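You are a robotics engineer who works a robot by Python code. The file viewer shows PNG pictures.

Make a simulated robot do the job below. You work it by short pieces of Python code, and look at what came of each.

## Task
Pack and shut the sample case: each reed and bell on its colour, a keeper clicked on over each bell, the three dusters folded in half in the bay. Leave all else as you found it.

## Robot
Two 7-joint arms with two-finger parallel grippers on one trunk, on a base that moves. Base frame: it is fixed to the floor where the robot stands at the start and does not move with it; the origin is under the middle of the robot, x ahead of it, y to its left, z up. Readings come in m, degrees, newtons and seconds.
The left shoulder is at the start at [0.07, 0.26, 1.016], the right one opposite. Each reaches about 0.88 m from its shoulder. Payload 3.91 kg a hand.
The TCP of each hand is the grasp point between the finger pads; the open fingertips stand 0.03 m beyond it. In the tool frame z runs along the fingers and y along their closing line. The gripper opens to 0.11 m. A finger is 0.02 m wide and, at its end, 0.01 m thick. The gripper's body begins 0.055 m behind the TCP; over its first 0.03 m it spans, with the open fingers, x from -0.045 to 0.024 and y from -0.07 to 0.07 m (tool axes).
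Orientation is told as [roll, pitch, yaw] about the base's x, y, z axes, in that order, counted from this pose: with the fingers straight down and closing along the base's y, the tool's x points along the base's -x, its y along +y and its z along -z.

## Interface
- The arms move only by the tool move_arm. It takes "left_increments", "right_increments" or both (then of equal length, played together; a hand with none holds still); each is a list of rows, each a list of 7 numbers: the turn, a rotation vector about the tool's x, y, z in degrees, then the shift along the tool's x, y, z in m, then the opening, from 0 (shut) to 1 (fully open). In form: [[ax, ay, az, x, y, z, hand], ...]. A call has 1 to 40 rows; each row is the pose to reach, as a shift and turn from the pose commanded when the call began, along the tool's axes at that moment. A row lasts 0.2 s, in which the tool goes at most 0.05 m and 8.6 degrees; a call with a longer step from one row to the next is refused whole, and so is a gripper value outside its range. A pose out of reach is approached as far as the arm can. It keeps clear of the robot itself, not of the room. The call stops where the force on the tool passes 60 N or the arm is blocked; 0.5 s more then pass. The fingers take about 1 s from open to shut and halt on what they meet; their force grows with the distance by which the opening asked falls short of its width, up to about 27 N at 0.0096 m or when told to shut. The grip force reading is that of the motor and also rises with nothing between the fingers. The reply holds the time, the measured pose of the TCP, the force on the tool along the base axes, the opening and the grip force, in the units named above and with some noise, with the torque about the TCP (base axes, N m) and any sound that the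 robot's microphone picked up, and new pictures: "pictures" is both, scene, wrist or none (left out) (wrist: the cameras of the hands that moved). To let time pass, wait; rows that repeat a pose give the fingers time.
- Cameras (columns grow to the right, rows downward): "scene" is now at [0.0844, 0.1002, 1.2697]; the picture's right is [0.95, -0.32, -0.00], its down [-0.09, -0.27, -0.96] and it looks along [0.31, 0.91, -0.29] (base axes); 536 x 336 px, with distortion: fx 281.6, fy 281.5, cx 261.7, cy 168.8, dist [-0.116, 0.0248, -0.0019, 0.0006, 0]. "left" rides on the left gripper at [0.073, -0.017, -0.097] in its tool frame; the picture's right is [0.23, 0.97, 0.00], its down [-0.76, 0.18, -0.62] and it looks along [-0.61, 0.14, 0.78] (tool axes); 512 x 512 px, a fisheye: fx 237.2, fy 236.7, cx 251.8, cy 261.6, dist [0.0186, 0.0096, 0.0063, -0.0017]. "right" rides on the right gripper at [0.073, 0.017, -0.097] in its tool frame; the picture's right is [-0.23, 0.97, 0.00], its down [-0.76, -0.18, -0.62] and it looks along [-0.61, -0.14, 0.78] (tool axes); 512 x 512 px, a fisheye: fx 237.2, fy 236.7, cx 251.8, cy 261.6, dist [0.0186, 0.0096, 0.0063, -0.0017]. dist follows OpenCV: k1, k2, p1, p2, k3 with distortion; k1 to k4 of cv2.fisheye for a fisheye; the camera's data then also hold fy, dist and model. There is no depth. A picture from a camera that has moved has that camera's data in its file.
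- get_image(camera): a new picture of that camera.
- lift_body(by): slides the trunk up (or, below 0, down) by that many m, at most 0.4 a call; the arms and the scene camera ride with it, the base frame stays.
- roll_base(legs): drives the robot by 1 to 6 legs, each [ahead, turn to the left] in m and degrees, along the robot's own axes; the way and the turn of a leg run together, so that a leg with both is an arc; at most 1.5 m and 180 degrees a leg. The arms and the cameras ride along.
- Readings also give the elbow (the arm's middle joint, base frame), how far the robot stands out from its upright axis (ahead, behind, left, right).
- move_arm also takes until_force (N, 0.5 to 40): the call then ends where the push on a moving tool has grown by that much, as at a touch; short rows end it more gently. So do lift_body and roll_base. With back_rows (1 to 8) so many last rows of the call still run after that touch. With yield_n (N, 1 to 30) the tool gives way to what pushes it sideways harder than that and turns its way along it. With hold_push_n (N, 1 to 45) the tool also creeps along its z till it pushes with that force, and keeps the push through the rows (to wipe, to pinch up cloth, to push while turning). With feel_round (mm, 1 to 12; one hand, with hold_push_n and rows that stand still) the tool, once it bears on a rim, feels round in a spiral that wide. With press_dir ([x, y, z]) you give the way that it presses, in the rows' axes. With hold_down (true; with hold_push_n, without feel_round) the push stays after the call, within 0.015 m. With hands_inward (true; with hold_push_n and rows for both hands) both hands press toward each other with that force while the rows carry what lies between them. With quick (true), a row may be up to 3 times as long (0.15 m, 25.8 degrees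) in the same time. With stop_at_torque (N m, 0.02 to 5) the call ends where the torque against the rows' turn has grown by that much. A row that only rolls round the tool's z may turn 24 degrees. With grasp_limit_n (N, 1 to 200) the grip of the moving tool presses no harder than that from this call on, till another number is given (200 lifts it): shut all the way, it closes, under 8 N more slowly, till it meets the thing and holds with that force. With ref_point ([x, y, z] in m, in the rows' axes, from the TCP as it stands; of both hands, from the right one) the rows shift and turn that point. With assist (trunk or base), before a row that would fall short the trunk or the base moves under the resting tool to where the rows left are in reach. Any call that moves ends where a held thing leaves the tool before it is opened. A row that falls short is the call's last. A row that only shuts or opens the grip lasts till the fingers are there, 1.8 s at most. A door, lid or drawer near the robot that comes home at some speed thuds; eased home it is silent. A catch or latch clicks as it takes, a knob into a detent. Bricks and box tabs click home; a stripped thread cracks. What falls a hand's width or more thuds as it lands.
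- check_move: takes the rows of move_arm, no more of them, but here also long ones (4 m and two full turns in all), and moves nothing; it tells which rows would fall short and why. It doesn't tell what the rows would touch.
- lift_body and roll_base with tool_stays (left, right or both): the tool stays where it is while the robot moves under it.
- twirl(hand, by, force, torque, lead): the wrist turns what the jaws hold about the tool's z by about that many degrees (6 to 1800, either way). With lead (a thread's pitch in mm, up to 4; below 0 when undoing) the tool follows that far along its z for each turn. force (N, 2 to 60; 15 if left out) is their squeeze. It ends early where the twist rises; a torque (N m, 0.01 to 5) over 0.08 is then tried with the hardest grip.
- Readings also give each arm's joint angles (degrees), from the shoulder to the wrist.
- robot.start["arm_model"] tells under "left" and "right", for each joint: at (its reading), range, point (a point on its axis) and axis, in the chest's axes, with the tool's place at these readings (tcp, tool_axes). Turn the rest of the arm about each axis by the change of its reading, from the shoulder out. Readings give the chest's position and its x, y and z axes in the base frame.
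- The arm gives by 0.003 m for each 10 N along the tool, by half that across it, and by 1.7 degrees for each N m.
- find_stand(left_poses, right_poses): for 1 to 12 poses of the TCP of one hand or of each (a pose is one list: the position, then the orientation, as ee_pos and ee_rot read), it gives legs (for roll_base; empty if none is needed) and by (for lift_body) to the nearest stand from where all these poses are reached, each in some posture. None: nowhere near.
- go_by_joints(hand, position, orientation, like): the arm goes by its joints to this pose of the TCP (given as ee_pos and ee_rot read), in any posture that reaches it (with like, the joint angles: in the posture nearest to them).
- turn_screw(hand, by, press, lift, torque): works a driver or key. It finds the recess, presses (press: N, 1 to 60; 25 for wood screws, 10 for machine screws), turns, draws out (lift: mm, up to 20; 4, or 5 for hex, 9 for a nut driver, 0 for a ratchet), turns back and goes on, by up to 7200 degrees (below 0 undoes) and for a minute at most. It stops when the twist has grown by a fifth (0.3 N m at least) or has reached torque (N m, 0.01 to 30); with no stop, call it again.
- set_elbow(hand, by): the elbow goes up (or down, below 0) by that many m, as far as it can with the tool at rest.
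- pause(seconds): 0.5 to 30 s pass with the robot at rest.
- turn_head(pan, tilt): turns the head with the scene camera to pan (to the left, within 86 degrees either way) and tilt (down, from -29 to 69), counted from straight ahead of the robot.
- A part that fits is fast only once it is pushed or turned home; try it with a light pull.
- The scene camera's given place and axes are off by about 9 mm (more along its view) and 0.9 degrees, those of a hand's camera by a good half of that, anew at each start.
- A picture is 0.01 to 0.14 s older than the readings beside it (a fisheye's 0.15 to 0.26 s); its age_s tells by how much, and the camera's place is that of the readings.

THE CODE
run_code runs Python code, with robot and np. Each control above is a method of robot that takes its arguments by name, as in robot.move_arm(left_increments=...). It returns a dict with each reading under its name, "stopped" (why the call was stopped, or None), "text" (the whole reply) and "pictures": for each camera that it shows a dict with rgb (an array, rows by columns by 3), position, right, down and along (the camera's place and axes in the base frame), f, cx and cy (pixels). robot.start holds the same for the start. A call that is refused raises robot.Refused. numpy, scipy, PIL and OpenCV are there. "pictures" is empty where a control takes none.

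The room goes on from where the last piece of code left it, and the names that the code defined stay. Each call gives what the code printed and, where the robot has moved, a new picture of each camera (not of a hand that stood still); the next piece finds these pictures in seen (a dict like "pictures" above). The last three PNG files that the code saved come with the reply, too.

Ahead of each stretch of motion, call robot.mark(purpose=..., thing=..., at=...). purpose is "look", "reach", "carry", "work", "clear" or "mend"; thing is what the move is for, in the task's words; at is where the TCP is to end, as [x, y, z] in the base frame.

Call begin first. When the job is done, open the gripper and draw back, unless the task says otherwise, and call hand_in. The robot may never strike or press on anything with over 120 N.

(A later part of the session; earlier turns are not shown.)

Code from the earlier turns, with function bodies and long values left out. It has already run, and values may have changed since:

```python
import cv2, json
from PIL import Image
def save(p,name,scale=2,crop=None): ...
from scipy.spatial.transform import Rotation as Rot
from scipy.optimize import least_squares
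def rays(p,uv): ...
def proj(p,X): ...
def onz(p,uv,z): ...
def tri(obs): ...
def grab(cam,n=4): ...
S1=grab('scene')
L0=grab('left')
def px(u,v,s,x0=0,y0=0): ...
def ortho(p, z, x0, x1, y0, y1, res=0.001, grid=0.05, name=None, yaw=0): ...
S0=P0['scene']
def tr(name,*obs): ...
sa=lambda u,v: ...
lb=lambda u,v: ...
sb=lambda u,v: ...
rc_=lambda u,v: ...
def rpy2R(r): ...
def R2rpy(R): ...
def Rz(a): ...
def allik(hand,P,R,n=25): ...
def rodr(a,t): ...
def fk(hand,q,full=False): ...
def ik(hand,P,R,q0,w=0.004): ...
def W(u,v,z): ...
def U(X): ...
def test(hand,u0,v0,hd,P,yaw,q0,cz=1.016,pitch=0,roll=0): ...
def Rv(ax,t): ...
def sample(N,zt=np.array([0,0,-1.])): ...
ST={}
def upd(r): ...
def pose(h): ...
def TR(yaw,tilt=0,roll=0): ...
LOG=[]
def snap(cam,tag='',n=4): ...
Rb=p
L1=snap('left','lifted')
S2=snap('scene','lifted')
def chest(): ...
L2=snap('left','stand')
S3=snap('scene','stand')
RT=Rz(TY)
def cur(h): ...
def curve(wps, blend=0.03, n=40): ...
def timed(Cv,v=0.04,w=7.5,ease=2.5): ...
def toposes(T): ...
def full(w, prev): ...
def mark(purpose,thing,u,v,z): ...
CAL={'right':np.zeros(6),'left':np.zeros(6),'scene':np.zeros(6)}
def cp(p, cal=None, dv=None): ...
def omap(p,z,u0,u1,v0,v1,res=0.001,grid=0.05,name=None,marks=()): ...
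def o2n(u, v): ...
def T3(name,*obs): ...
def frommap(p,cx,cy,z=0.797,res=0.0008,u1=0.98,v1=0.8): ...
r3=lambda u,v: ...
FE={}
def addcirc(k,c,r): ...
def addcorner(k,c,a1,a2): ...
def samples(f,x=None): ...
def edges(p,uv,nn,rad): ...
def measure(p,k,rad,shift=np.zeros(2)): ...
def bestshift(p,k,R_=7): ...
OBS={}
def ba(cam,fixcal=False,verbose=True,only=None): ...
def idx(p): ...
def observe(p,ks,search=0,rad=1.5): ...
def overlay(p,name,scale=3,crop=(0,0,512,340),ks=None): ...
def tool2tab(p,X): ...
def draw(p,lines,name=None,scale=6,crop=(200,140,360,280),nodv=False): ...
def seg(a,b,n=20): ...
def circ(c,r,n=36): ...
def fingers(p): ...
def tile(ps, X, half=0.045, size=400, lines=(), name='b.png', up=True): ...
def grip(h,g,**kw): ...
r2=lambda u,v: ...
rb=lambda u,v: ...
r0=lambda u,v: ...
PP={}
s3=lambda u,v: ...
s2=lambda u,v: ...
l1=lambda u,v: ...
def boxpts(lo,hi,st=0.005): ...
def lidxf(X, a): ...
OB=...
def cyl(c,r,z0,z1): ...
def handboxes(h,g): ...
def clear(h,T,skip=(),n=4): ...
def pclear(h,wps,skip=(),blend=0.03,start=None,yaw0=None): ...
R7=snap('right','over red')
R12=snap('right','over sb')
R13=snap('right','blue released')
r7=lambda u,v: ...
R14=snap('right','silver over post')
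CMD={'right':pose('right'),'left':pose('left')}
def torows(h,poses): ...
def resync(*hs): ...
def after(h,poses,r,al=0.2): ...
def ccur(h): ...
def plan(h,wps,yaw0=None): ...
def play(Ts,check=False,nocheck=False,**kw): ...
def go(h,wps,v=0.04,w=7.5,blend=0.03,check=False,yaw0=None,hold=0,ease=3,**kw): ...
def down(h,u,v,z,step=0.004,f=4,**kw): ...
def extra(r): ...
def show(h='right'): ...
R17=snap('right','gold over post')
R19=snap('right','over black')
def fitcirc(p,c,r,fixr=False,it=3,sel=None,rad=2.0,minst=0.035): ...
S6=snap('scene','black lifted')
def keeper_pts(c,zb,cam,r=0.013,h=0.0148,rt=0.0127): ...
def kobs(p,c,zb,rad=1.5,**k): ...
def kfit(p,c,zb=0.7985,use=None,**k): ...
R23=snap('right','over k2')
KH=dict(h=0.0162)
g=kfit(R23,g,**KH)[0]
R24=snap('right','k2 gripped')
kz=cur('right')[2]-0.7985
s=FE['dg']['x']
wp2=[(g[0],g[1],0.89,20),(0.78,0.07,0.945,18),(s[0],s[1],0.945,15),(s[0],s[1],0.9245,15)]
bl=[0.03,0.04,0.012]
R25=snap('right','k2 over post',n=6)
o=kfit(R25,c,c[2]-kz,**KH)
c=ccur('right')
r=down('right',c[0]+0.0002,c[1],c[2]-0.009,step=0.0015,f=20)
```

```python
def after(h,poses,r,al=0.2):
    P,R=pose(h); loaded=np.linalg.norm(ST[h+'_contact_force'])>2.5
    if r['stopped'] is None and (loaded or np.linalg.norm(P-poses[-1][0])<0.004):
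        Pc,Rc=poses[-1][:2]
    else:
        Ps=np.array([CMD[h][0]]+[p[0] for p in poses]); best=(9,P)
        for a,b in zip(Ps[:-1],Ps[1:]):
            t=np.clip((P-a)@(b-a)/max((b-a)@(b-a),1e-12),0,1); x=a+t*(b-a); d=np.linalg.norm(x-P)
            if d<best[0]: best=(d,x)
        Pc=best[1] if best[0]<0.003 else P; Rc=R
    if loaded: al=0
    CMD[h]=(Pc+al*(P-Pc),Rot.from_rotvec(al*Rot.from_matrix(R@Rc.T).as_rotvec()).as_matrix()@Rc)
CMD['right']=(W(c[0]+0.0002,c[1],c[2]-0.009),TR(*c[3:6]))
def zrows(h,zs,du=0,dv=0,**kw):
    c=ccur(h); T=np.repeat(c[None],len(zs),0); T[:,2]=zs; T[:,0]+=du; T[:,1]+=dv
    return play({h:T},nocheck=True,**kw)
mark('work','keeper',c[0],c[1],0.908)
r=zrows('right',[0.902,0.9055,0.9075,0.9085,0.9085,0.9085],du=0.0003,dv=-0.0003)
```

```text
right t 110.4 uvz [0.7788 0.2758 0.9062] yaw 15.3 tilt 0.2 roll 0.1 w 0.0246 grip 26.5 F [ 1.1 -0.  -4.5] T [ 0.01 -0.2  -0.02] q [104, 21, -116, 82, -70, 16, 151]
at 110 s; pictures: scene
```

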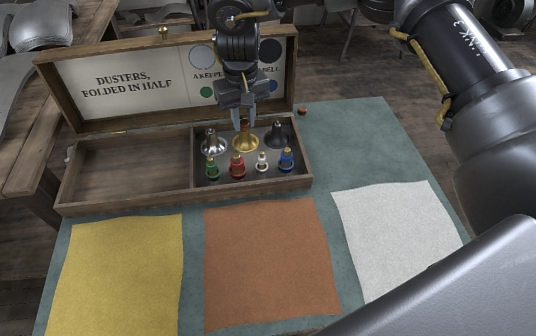

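```python
c=ccur('right'); mark('clear','keeper',c[0],c[1],0.94)
grip('right',0.42)
OB['dg']=np.r_[OB['dg'],cyl(FE['dg']['x'],.013,.874,.891)]
def lidlines(a,L=0.21,D=0.048,s0=0.003):
    out=[]
    for v in(0.143,0.71):
        out+=[seg([s0,v,0],[L,v,0],40),seg([s0,v,D],[L,v,D],40),seg([s0,v,0],[s0,v,D],10),seg([L,v,0],[L,v,D],10)]
    out+=[seg([x,0.143,z],[x,0.71,z],80) for x in(s0,L) for z in(0,D)]
    return [lidxf(x,a) for x in out]
a=draw(R19,lidlines(99.5),None,5,(372,200,512,420)); b=draw(R23,lidlines(99.5),None,5,(372,200,512,420))
Image.fromarray(np.concatenate([a,b],1)).save('a.png')
draw(R12,lidlines(99.5),'b.png',5,(0,240,160,440));
```

```text
right t 111.6 uvz [0.778  0.2762 0.9071] yaw 15.3 tilt 0.3 roll -0.0 w 0.0466 grip 0.1 F [0.1 0.1 0.1] T [-0.    0.02 -0.01] q [104, 21, -116, 82, -70, 16, 152]
at 112 s; pictures: scene, right, a.png, b.png
```

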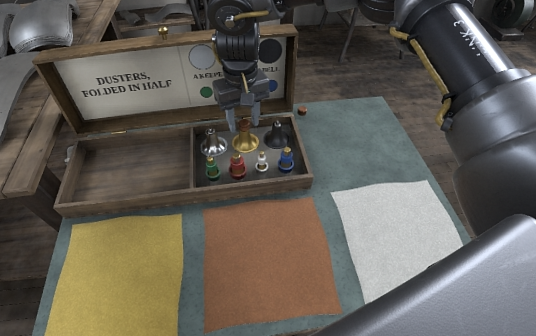

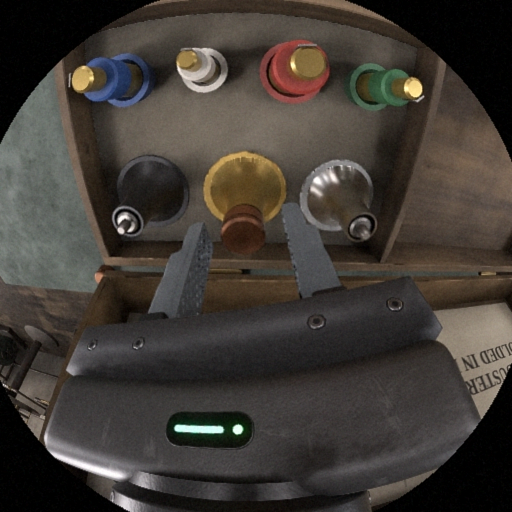

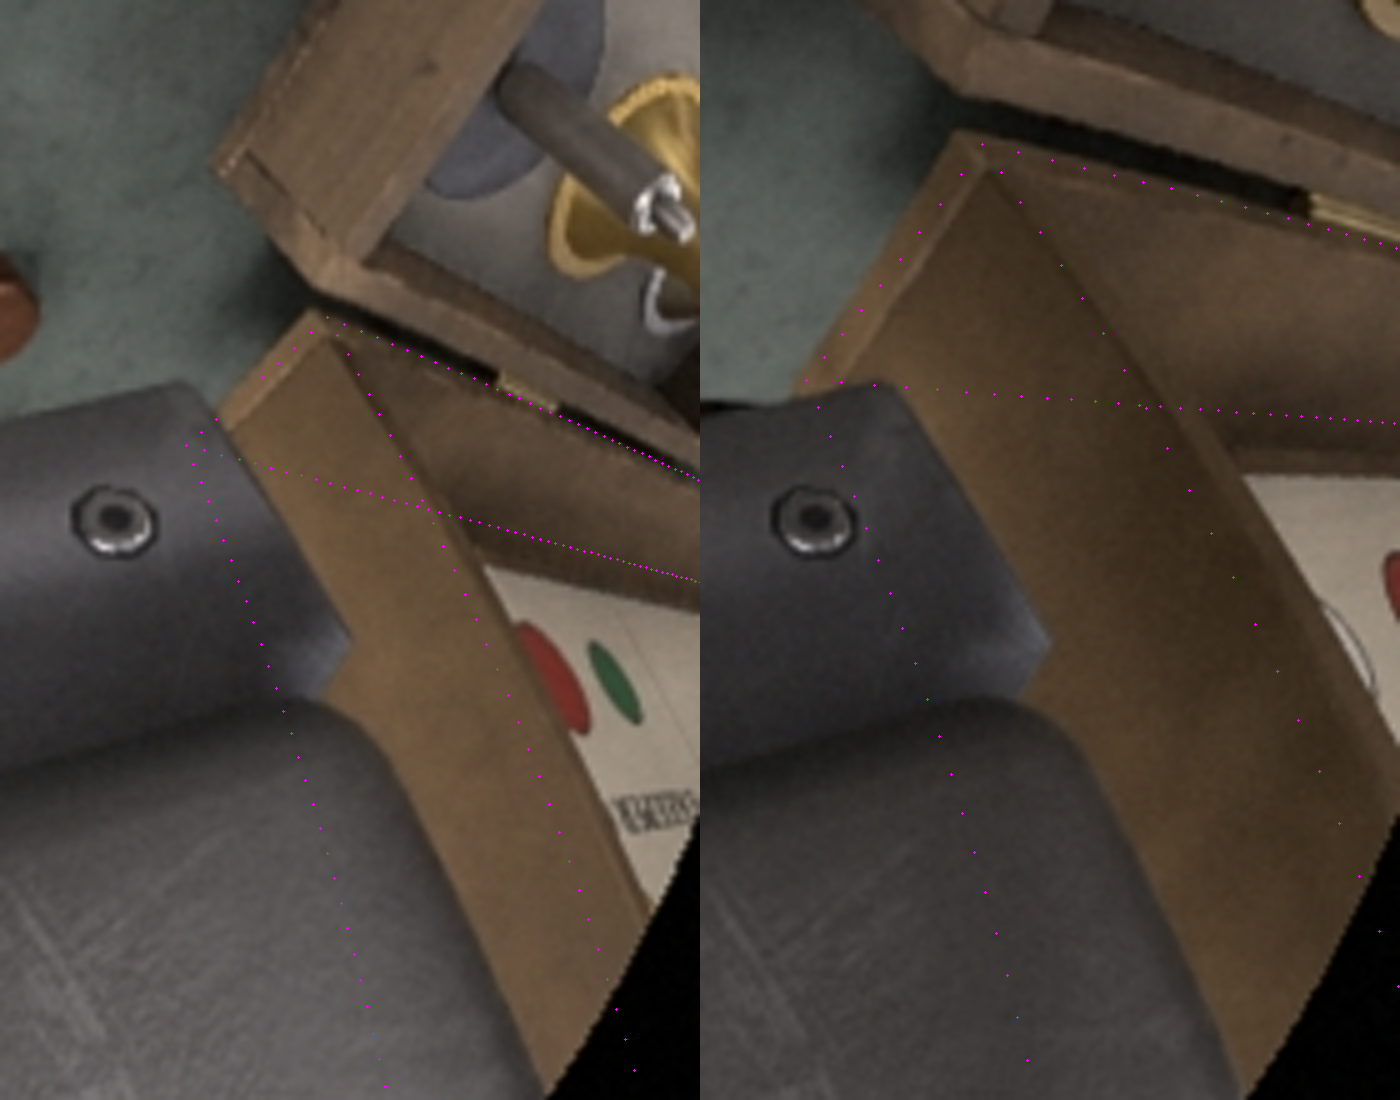

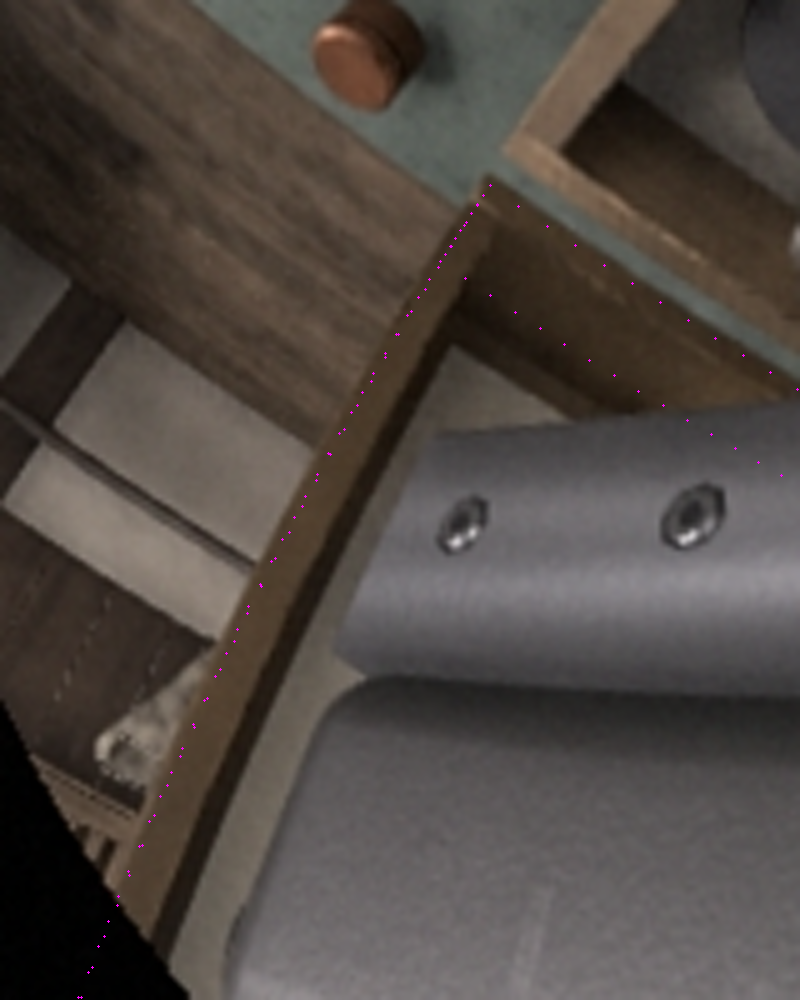

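```python
for p,t in((S0,'s0'),(S1,'s1')):
    p['cam']='scene'; p['tag']=t; LOG.append(p)
def measure(p,k,rad,shift=np.zeros(2)):
    q=cp(p); X,Tn=samples(FE[k]); uv=proj(q,X); t=proj(q,X+1e-4*Tn)-uv; t/=np.linalg.norm(t,axis=1)[:,None]; nn=np.c_[t[:,1],-t[:,0]]
    uv=uv+shift
    off,st=edges(p,uv,nn,rad); e=uv+off[:,None]*nn; H_,W_=p['rgb'].shape[:2]
    ok=(st>0.035)&(uv.min(1)>3)&(uv[:,0]<W_-4)&(uv[:,1]<H_-4)
    if p['model']=='fisheye': ok&=np.hypot(uv[:,0]-p['cx'],uv[:,1]-p['cy'])<262
    return ok,e,nn,st
def calib(cam,vis,search=6):
    for it,(srch,rad) in enumerate(((search,1.5),(0,2),(0,1.5))):
        ob=[(p,k,measure(p,k,rad,bestshift(p,k,srch) if srch else np.zeros(2))) for p,ks in vis for k in ks]
        def res(x):
            qs={id(p):cp(p,x[:6],x[6+6*i:12+6*i]) for i,(p,_) in enumerate(vis)}
            o=[((proj(qs[id(p)],samples(FE[k])[0][m[0]])-m[1][m[0]])*m[2][m[0]]).sum(1)/0.4 for p,k,m in ob]
            o=np.concatenate(o); o=np.sign(o)*np.sqrt(np.log1p(o*o))*0.7
            return np.r_[o,x[:6]/np.array([.006]*3+[.012]*3),x[6:]/np.tile([.0008]*3+[.002]*3,len(vis))]
        x=least_squares(res,np.r_[CAL[cam],np.concatenate([p.get('dv',np.zeros(6)) for p,_ in vis])],x_scale=1e-3,max_nfev=40).x
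        CAL[cam]=x[:6]
        for i,(p,_) in enumerate(vis): p['dv']=x[6+6*i:12+6*i]
    for p,k,m in ob: OBS[(idx(p),k)]=m
    print(cam,x[:3]*1e3,np.degrees(x[3:6]),[(p['dv'][:3]*1e3).round(1).tolist()+np.degrees(p['dv'][3:]).round(2).tolist() for p,_ in vis])
cs=['sg','sr','sw','sb','ds','dg','dk']
calib('scene',[(S0,cs+['o1','y1']),(S1,cs+['o1','o2','o4','w1','w2','w3','y1','y3']),(S2,cs+['o1','o2','o4','w1','w2','w3','y1','y3']),(S3,cs+['o1','o2','o4','w1','w2','y1','y2'])])
calib('left',[(L0,cs+['o1','o2','o4','w1','w2','w3','y1','y2','y3']),(L1,cs+['o1','o2','o4','w1','w2','w3','y1','y2','y3','y4']),(L2,['sg','sr','y1','y2','y3','y4'])])
overlay(S3,'a.png',3,(0,0,480,336)); 
KN=T3('knob',s3(409,78),s2(551,84),l1(720,815))
a=draw(S3,lidlines(96.5),None,4,(20,10,320,150)); b=draw(L1,lidlines(96.5),None,4,(190,210,490,350))
Image.fromarray(np.r_[a,b]).save('b.png')
a=draw(R19,lidlines(96.5),None,4,(372,200,512,420)); b=draw(R23,lidlines(96.5),None,4,(372,200,512,420))
Image.fromarray(np.concatenate([a,b],1)).save('c.png')
```

```text
scene [ 9.7213 -0.2816 14.2676] [-0.1767 -0.5401 -0.4235] [[0.7, 0.4, -0.4, -0.05, -0.03, -0.01], [0.1, -0.2, -0.0, 0.04, -0.0, -0.0], [0.0, -0.1, 0.3, 0.0, -0.01, -0.0], [-0.2, 0.5, 0.3, 0.03, 0.01, 0.0]]
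left [-0.7475 -1.7611  5.1277] [-0.0252 -0.203  -0.0573] [[-0.2, -0.0, 0.1, 0.04, 0.01, 0.02], [0.2, 0.1, -0.0, 0.04, -0.01, 0.02], [0.1, -0.1, -0.2, -0.06, -0.06, -0.04]]
knob [0.8847 0.423  1.0798] [[np.float64(0.6), np.float64(-0.2)], [np.float64(0.5), np.float64(-0.2)], [np.float64(1.1), np.float64(-0.7)]]
at 112 s; pictures: a.png, b.png, c.png
```

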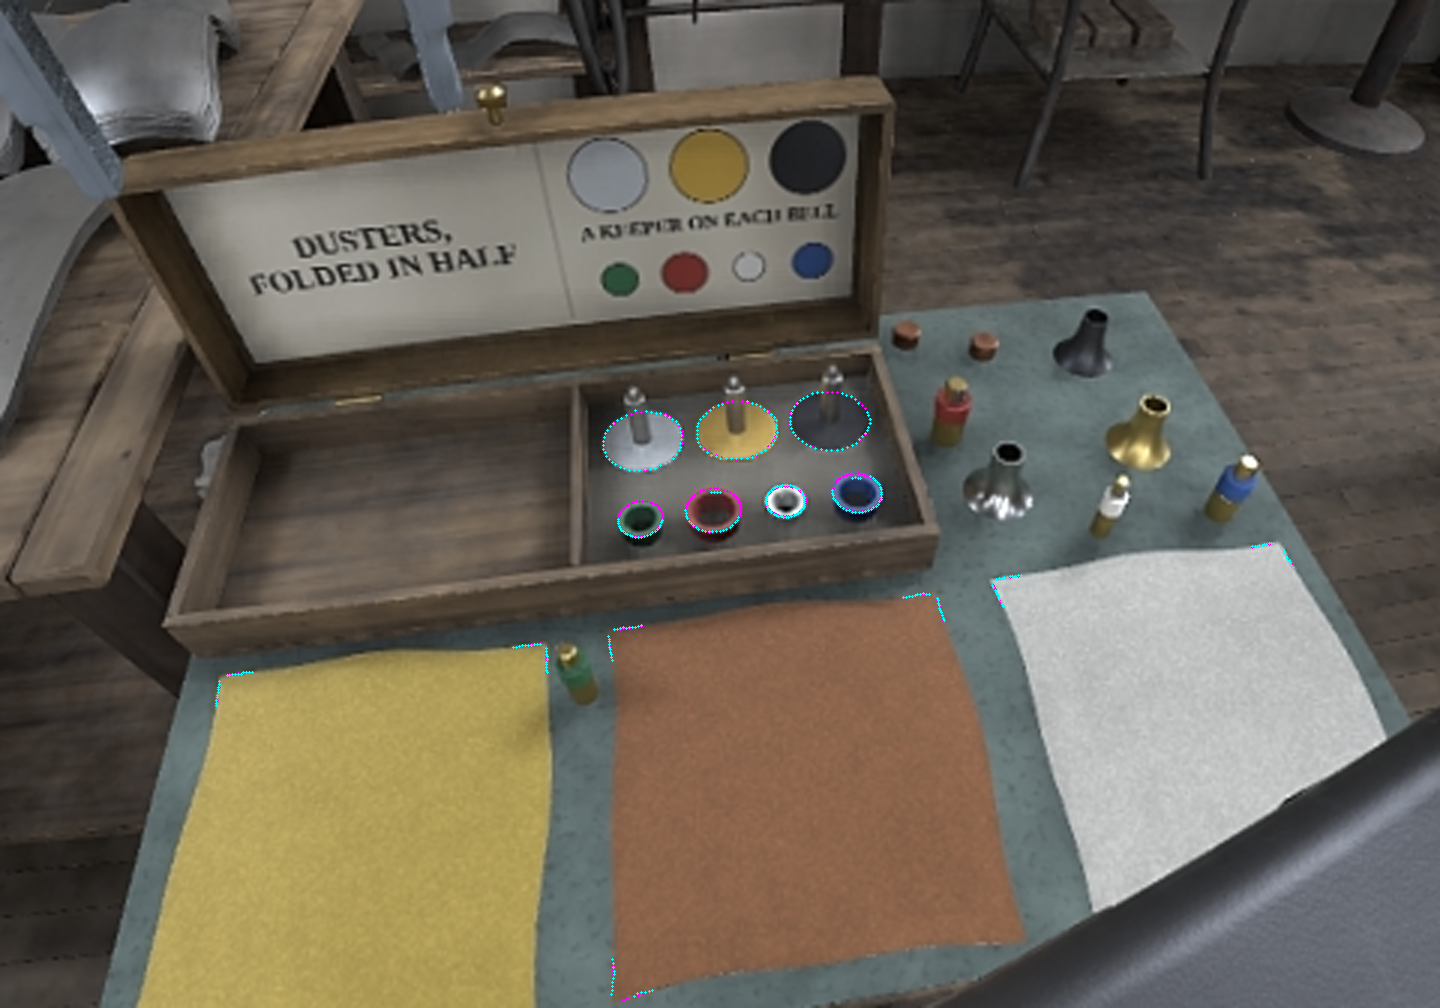

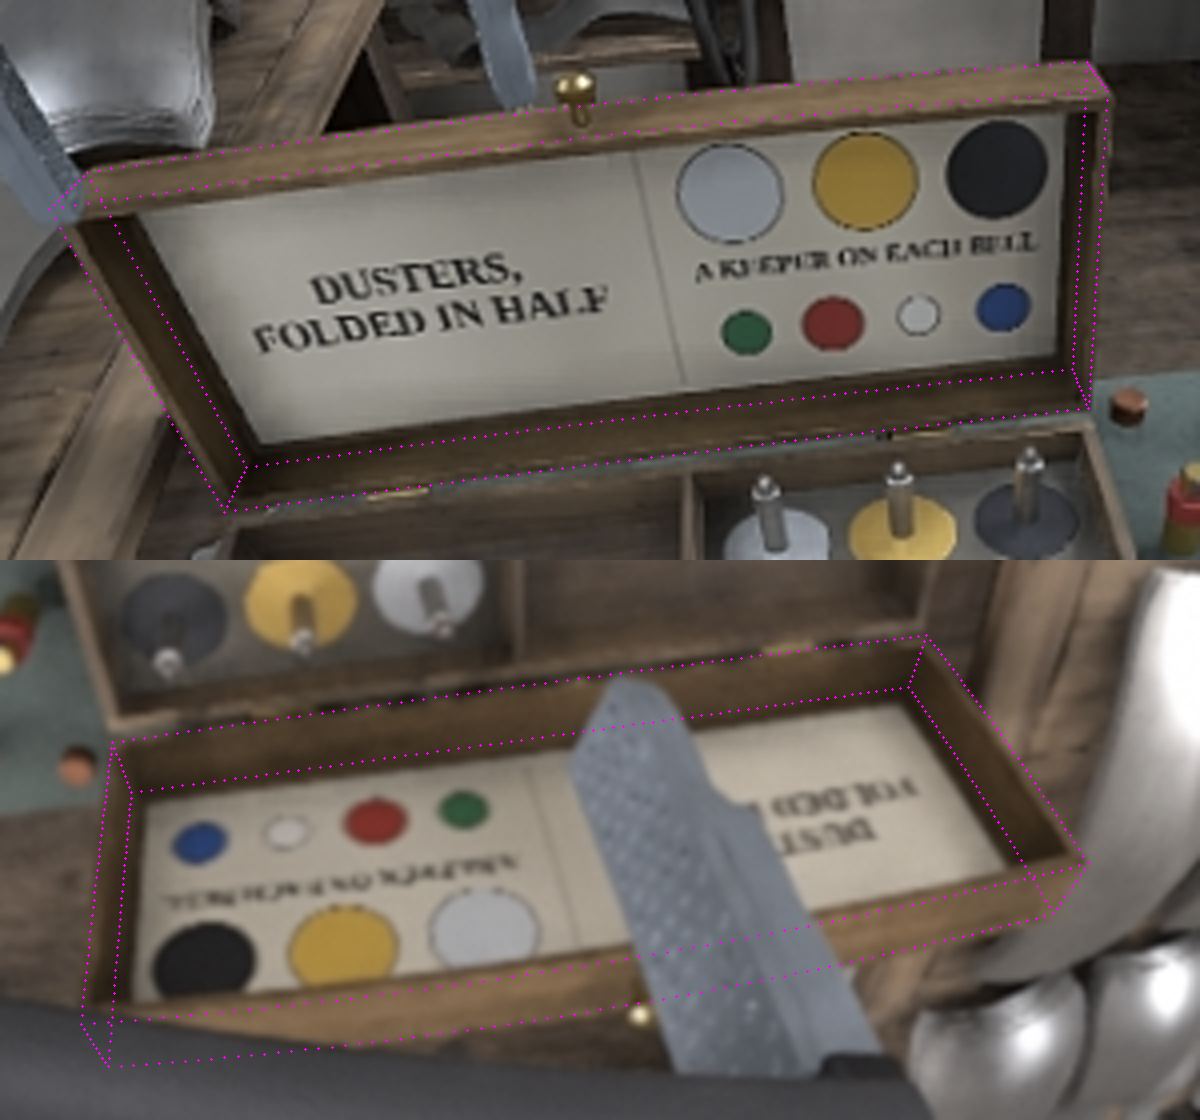

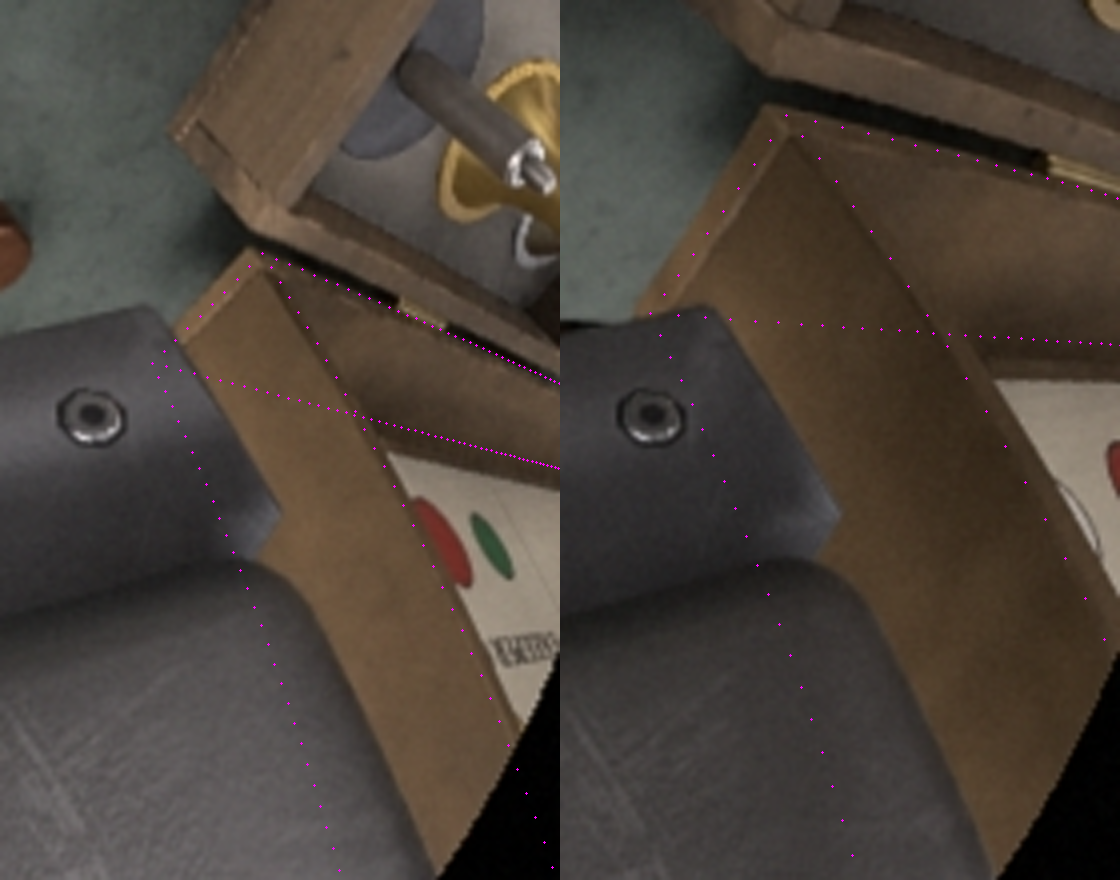

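```python
LA=96
lidp=np.r_[boxpts([0,.141,0],[.21,.15,.05]),boxpts([0,.701,0],[.21,.71,.05]),boxpts([0,.141,0],[.012,.71,.05]),boxpts([.2,.141,0],[.21,.71,.05]),boxpts([0,.141,.042],[.21,.71,.05],.01),boxpts([.21,.414,.011],[.234,.434,.031])]
OB['lid']=lidxf(lidp,LA)
def zt(yaw,tilt,roll=0): return (RT.T@TR(yaw,tilt,roll))[:,2]
g=np.mean([kfit(p,PP['k1'],**KH)[0] for p in(R19,R13,R12)],0); print(g)
def tcp_for(G,yaw,tilt,d=0.024): return np.array(G)-d*zt(yaw,tilt)
Tg=tcp_for([*g,0.8085],90,15); print(Tg)
c=ccur('right')
wp=[(c[0],c[1],0.942,15),(0.765,0.17,0.945,25,5),(0.80,0.04,0.935,65,12),(Tg[0],Tg[1]-0.012,0.905,90,15),(Tg[0],Tg[1]-0.008,0.88,90,15)]; bl=[0.015,0.04,0.04,0.015]
pclear('right',wp+[(*Tg,90,15)],blend=bl+[0.001])
go('right',wp+[(*Tg,90,15)],blend=bl+[0.001],v=0.035,check=True)
```

```text
[0.8919 0.0977]
[0.8919 0.0915 0.8317]
   clr (0.0085, 'k1', 'f2', [0.892, 0.092, 0.832])
   clr (0.0094, 'dg', 'f1', [0.779, 0.276, 0.91])
   clr (0.0202, 'lid', 'body', [0.892, 0.092, 0.832])
   clr (0.0278, 'dk', 'f2', [0.774, 0.238, 0.943])
CHECK 18 every row is in reach
at 112 s; pictures: scene
```

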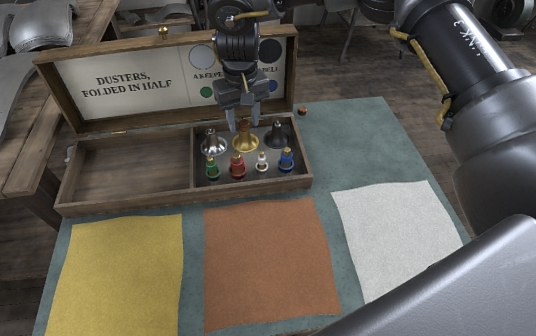

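```python
mark('reach','keeper',*Tg)
go('right',wp,blend=bl,v=0.035)
R26=snap('right','over k1',n=6); o=kfit(R26,g,**KH); print(o)
a=tile([R26],[*g,0.806],half=0.025,size=500,name=None,lines=[keeper_pts(o[0],0.7985,cp(R26)['position'],**KH)[0]])
K3=[0.90,0.264,0.806]
b=tile([R26],K3,half=0.06,size=500,name=None,lines=[keeper_pts(np.array(K3),0.7985,cp(R26)['position'],**KH)[0]])
Image.fromarray(np.concatenate([a,b],1)).save('b.png'); save(R26,'a.png',2.5,(0,60,512,400))
```

```text
right t 115.3 uvz [0.8913 0.0827 0.8789] yaw 89.9 tilt 15.3 roll 0.4 w 0.0466 grip 0.1 F [ 0.1 -0.1  0.2] T [0.01 0.01 0.  ] q [100, 35, -130, 53, -56, 39, 42]
(array([0.8909, 0.0987]), 39, 0.12)
at 115 s; pictures: scene, right, b.png, a.png
```

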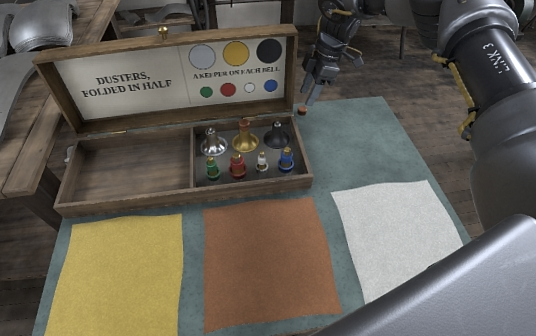

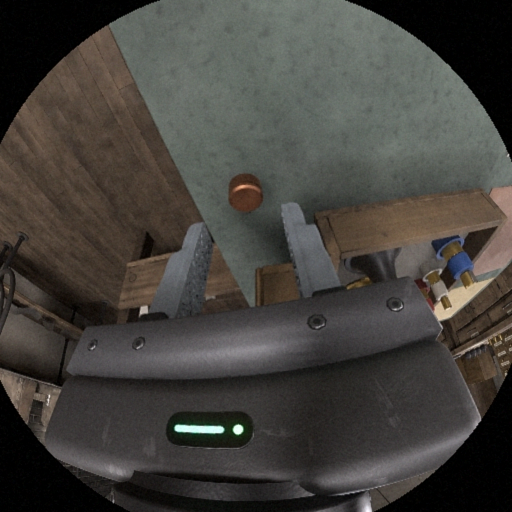

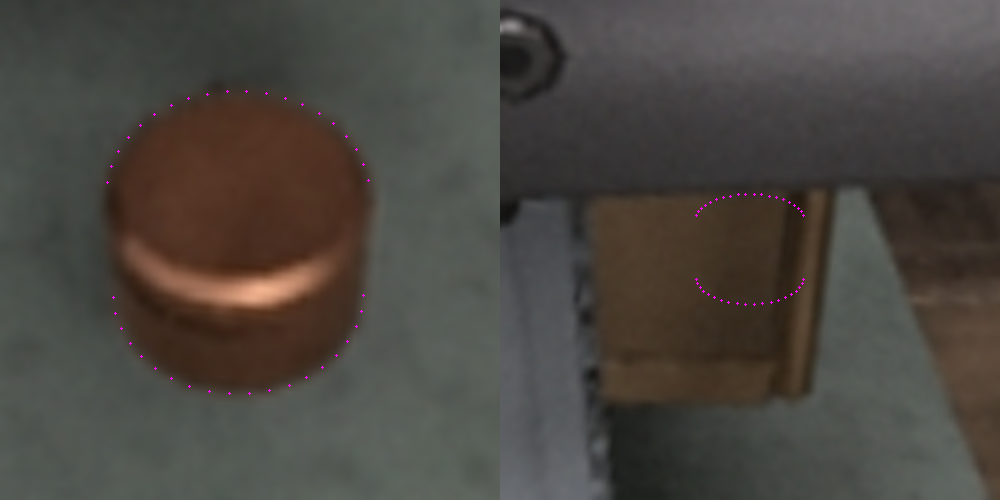

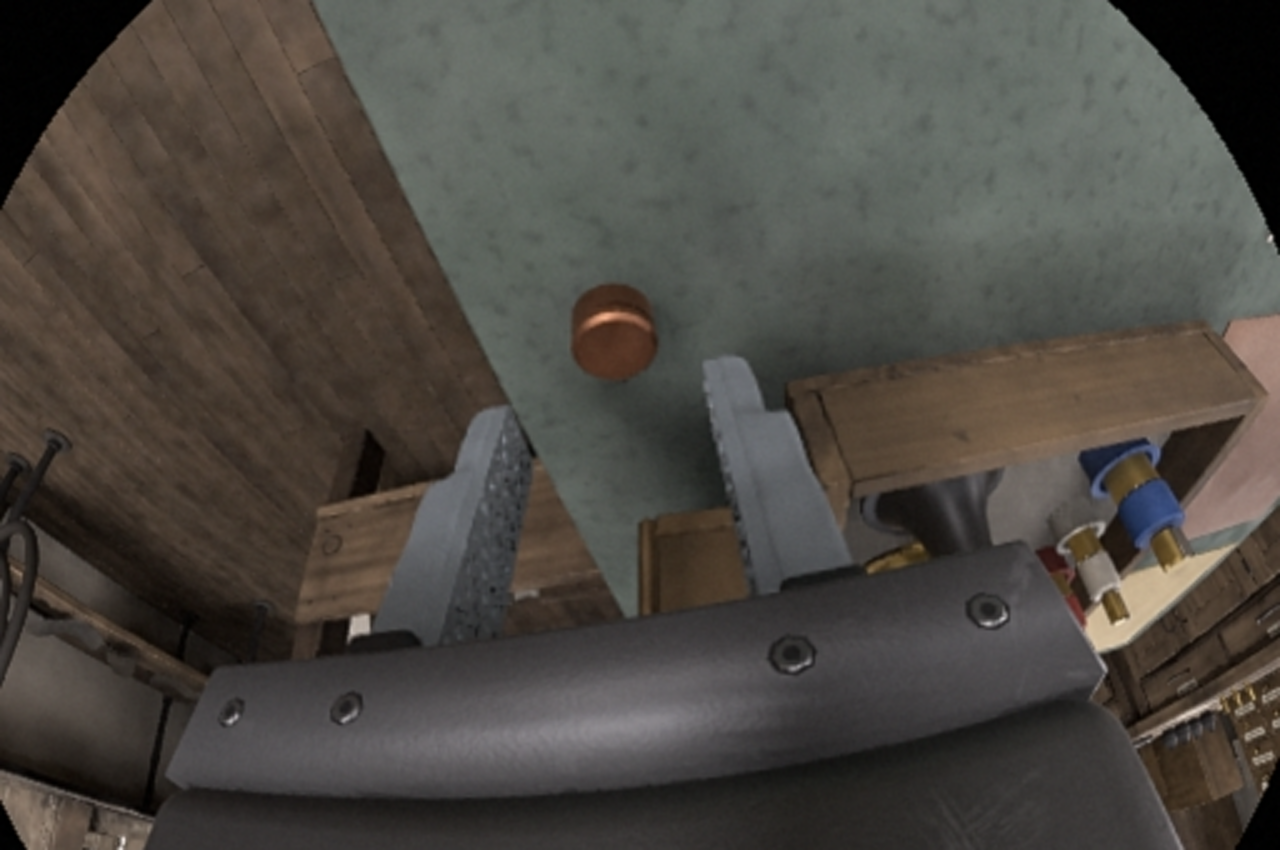

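```python
g=o[0]; Tg=tcp_for([*g,0.8085],90,15)
go('right',[(*Tg,90,15)],v=0.022)
R27=snap('right','at k1'); o=kfit(R27,g,**KH); print(o)
del OB['k1']
grip('right',0)
assert 0.022<ST['right_width']<0.028
R28=snap('right','k1 gripped'); o=kfit(R28,g,**KH); print(o)
P,R=pose('right'); KB=(RT.T@R).T@(np.r_[o[0],0.7985]-U(P)); print('keeper bottom in tool',KB)
def tcp_bottom(X,yaw,tilt): return np.array(X)-(RT.T@TR(yaw,tilt))@KB
s=FE['dk']['x']+[0.0005,0,0,0]
Th=tcp_bottom([s[0],s[1],0.8925],10,15)
wp2=[(Tg[0],Tg[1]-0.025,0.885,90,15),(0.80,0.035,0.93,55,15),(0.755,0.11,0.943,15,15),(Th[0],Th[1],0.943,10,15),(*Th,10,15)]; bl=[0.025,0.04,0.03,0.012]
pclear('right',wp2+[(Th[0],Th[1],0.905)],blend=bl+[0.001],skip=('dk',))
go('right',wp2,v=0.035,blend=bl,check=True)
```

```text
right t 116.9 uvz [0.8901 0.0921 0.8311] yaw 89.9 tilt 15.3 roll 0.4 w 0.0466 grip 0.0 F [-0.3 -0.1  0.2] T [ 0.02 -0.03 -0.01] q [94, 34, -128, 50, -52, 37, 42]
(array([0.8907, 0.0984]), 36, 0.22)
right t 117.7 uvz [0.8904 0.0923 0.831 ] yaw 89.9 tilt 15.3 roll 0.4 w 0.0246 grip 26.9 F [-0.2 -0.2  0.6] T [ 0.01 -0.04  0.  ] q [94, 34, -128, 50, -52, 37, 42]
(array([0.8907, 0.0984]), 32, 0.2)
keeper bottom in tool [ 0.0027 -0.0006  0.033 ]
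   clr (0.0203, 'lid', 'body', [0.891, 0.092, 0.833])
   clr (0.0405, 'walls', 'f2', [0.772, 0.196, 0.905])
   clr (0.0502, 'dg', 'F1', [0.772, 0.196, 0.905])
   clr (0.0669, 'blue', 'F1', [0.772, 0.196, 0.905])
CHECK 17 every row is in reach
at 118 s; pictures: scene, right
```

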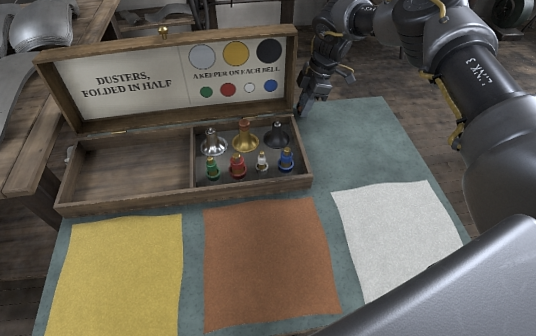

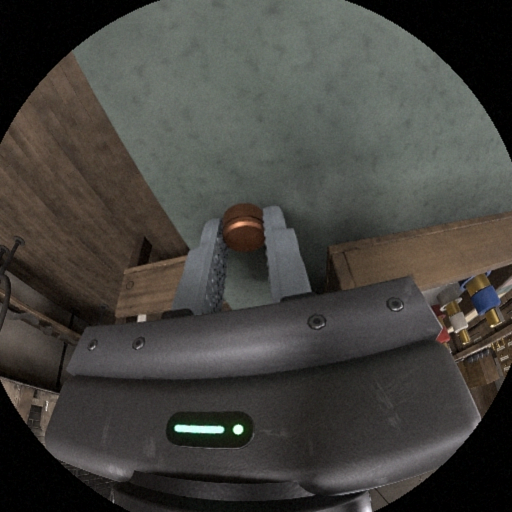

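```python
mark('carry','keeper',Th[0],Th[1],0.907)
go('right',wp2,v=0.035,blend=bl)
R29=snap('right','k1 over post',n=6)
def kheld(p):
    Rr=RT.T@p['R']; X=U(p['P'])+Rr@KB; return X,kfit(p,X,X[2],**KH)
X,o=kheld(R29); print('pred',X,'seen',o)
for k in('dg','dk','ds'): print(k,FE[k]['x'],fitcirc(R29,FE[k]['x'][:3],FE[k]['x'][3],fixr=True,rad=1.5))
tile([R29],[*s[:2],0.88],half=0.045,size=800,lines=[circ(s[:3],s[3]),keeper_pts(o[0],X[2],cp(R29)['position'],**KH)[0],circ([*s[:2],0.873],0.008)]);
print(ccur('right'))
```

```text
right t 121.6 uvz [0.7717 0.1957 0.9243] yaw 9.9 tilt 14.7 roll 0.0 w 0.0246 grip 26.9 F [ 0.   0.1 -0.1] T [-0.01  0.01  0.02] q [106, 38, -112, 105, -70, -5, 161]
pred [0.7775 0.1962 0.8917] seen (array([0.7779, 0.1968]), 31, 0.26)
dg [0.7774 0.2762 0.8237 0.0337] (array([0.7783, 0.2763, 0.8237]), np.float64(0.0336861661739789), 44, 0.2198189687956439)
dk [0.7772 0.1963 0.8221 0.0344] (array([0.7784, 0.1962, 0.8221]), np.float64(0.03442862847516114), 36, 0.14004147161333863)
ds [0.7779 0.3559 0.8238 0.0337] (array([0.7787, 0.356 , 0.8238]), np.float64(0.033697184457885075), 40, 0.1884005770365405)
[ 0.7718  0.1958  0.9249  9.9801 14.94    0.1151  0.    ]
at 122 s; pictures: scene, right, b.png
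```

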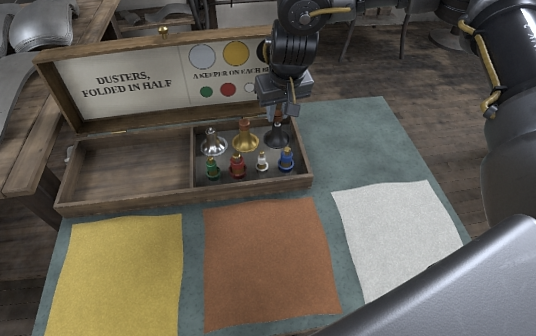

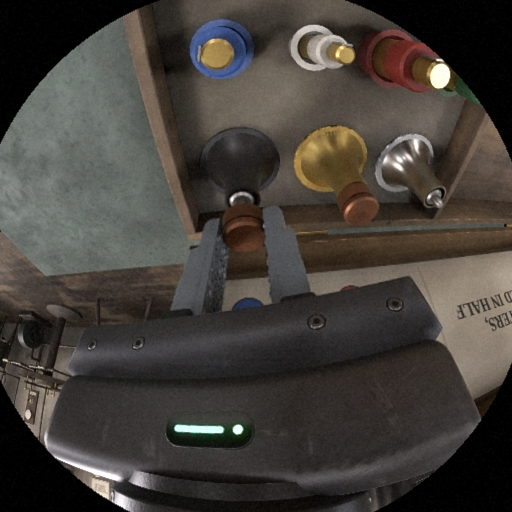

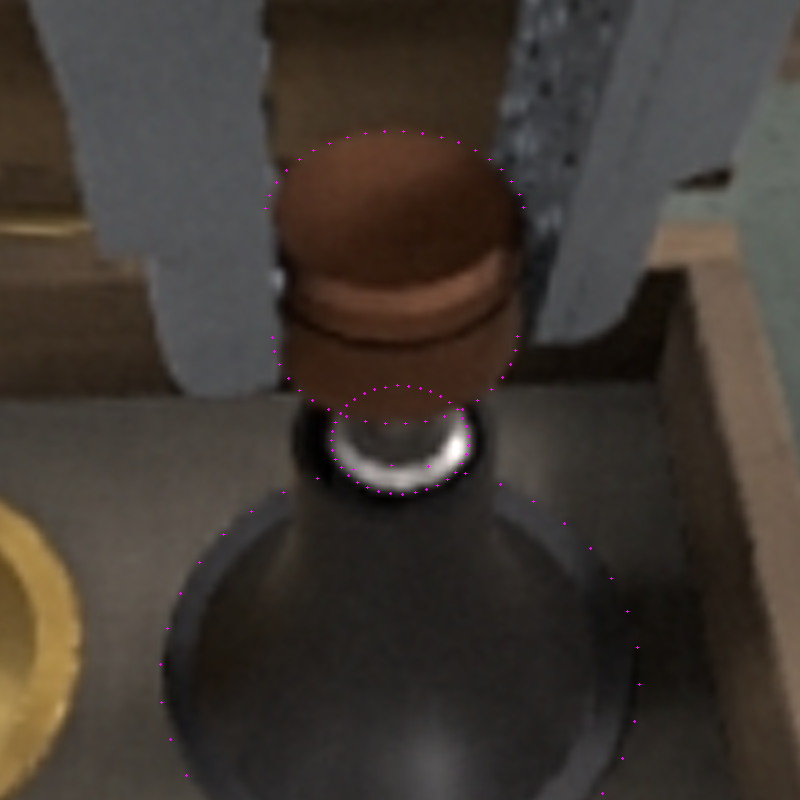

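```python
c=ccur('right'); mark('work','keeper',c[0],c[1],0.9067)
r=down('right',c[0]+0.0002,c[1]-0.0003,0.899,step=0.0022,f=22)
X,_=kheld(dict(snap('right','k1 pressed'))); print('bottom',X,_)
if 'snap' in r['text']:
    z=cur('right')[2]; r=zrows('right',[z-0.004,z-0.0007,z+0.0013,z+0.0023,z+0.0023,z+0.0023])
```

```text
>> heard: snap
right t 124.3 uvz [0.772  0.1946 0.9074] yaw 9.8 tilt 15.2 roll -0.0 w 0.0246 grip 27.5 F [ 0.3 -3.4 17.3] T [-0.1  -0.12  0.  ] q [104, 38, -113, 104, -69, -7, 161]
bottom [0.7781 0.1951 0.8749] (array([0.7784, 0.1959]), 36, 0.25)
right t 125.5 uvz [0.7722 0.1947 0.9074] yaw 9.9 tilt 14.6 roll -0.1 w 0.0246 grip 27.2 F [-1.5 -2.2 -4.4] T [-0.08 -0.06 -0.02] q [104, 38, -112, 104, -69, -6, 161]
at 126 s; pictures: scene, right
```

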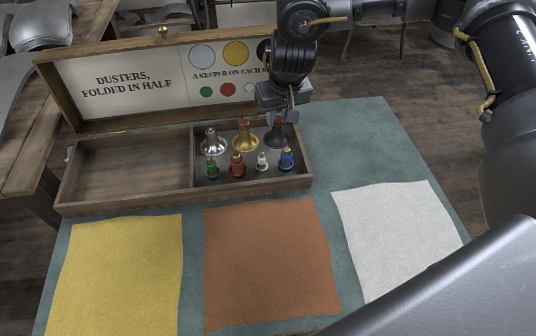

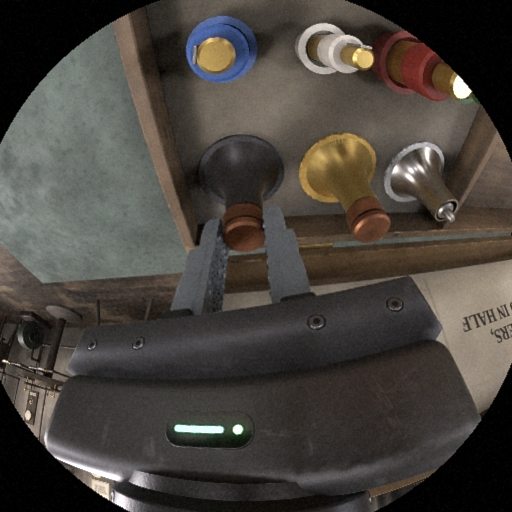

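```python
c=ccur('right'); mark('clear','keeper',c[0],c[1],0.94)
grip('right',0.42)
OB['dk']=np.r_[OB['dk'],cyl(FE['dk']['x'],.013,.874,.891)]
def vmap(p,v,u0,u1,z0,z1,res=0.0003,grid=0.01):
    q=cp(p); us=np.arange(u0,u1,res); zs=np.arange(z1,z0,-res); A_,B_=np.meshgrid(us,zs)
    uv=proj(q,np.c_[A_.ravel(),np.full(A_.size,v),B_.ravel()]).astype(np.float32)
    im=cv2.remap(p['rgb'],uv[:,0].reshape(A_.shape),uv[:,1].reshape(A_.shape),cv2.INTER_CUBIC); im=np.clip(im*1.5,0,255).astype(np.uint8); ov=im.copy()
    for u in np.arange(np.ceil(u0/grid)*grid,u1,grid):
        x=int(round((u-u0)/res)); cv2.line(ov,(x,0),(x,im.shape[0]),(0,255,255),1)
        for m in(im,ov): cv2.putText(m,'%d'%round(u*100),(x+1,12),0,0.4,(255,255,0),1)
    for z in np.arange(np.ceil(z0/grid)*grid,z1,grid):
        y=int(round((z1-z)/res)); cv2.line(ov,(0,y),(im.shape[1],y),(0,255,255),1)
        for m in(im,ov): cv2.putText(m,'%d'%round(z*100),(0,y-1),0,0.4,(255,255,0),1)
    return cv2.addWeighted(im,0.75,ov,0.25,0)
Image.fromarray(np.r_[np.concatenate([vmap(p,0.141,0.79,0.94,0.79,0.93) for p in(R26,R27,R23)],1),np.concatenate([vmap(p,0.141,0.79,0.94,0.79,0.93) for p in(R19,R7,Rb)],1)]).save('a.png')
tile([S3,S2,L1,R14,R17,S6],KN,half=0.04,size=480,name='b.png',lines=[[KN]]);
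```

```text
right t 127.0 uvz [0.7725 0.1949 0.9074] yaw 9.9 tilt 14.7 roll -0.1 w 0.0466 grip 0.0 F [-0.2 -0.   0.3] T [-0.01 -0.03  0.02] q [104, 38, -112, 104, -69, -6, 161]
at 127 s; pictures: scene, right, a.png, b.png
```

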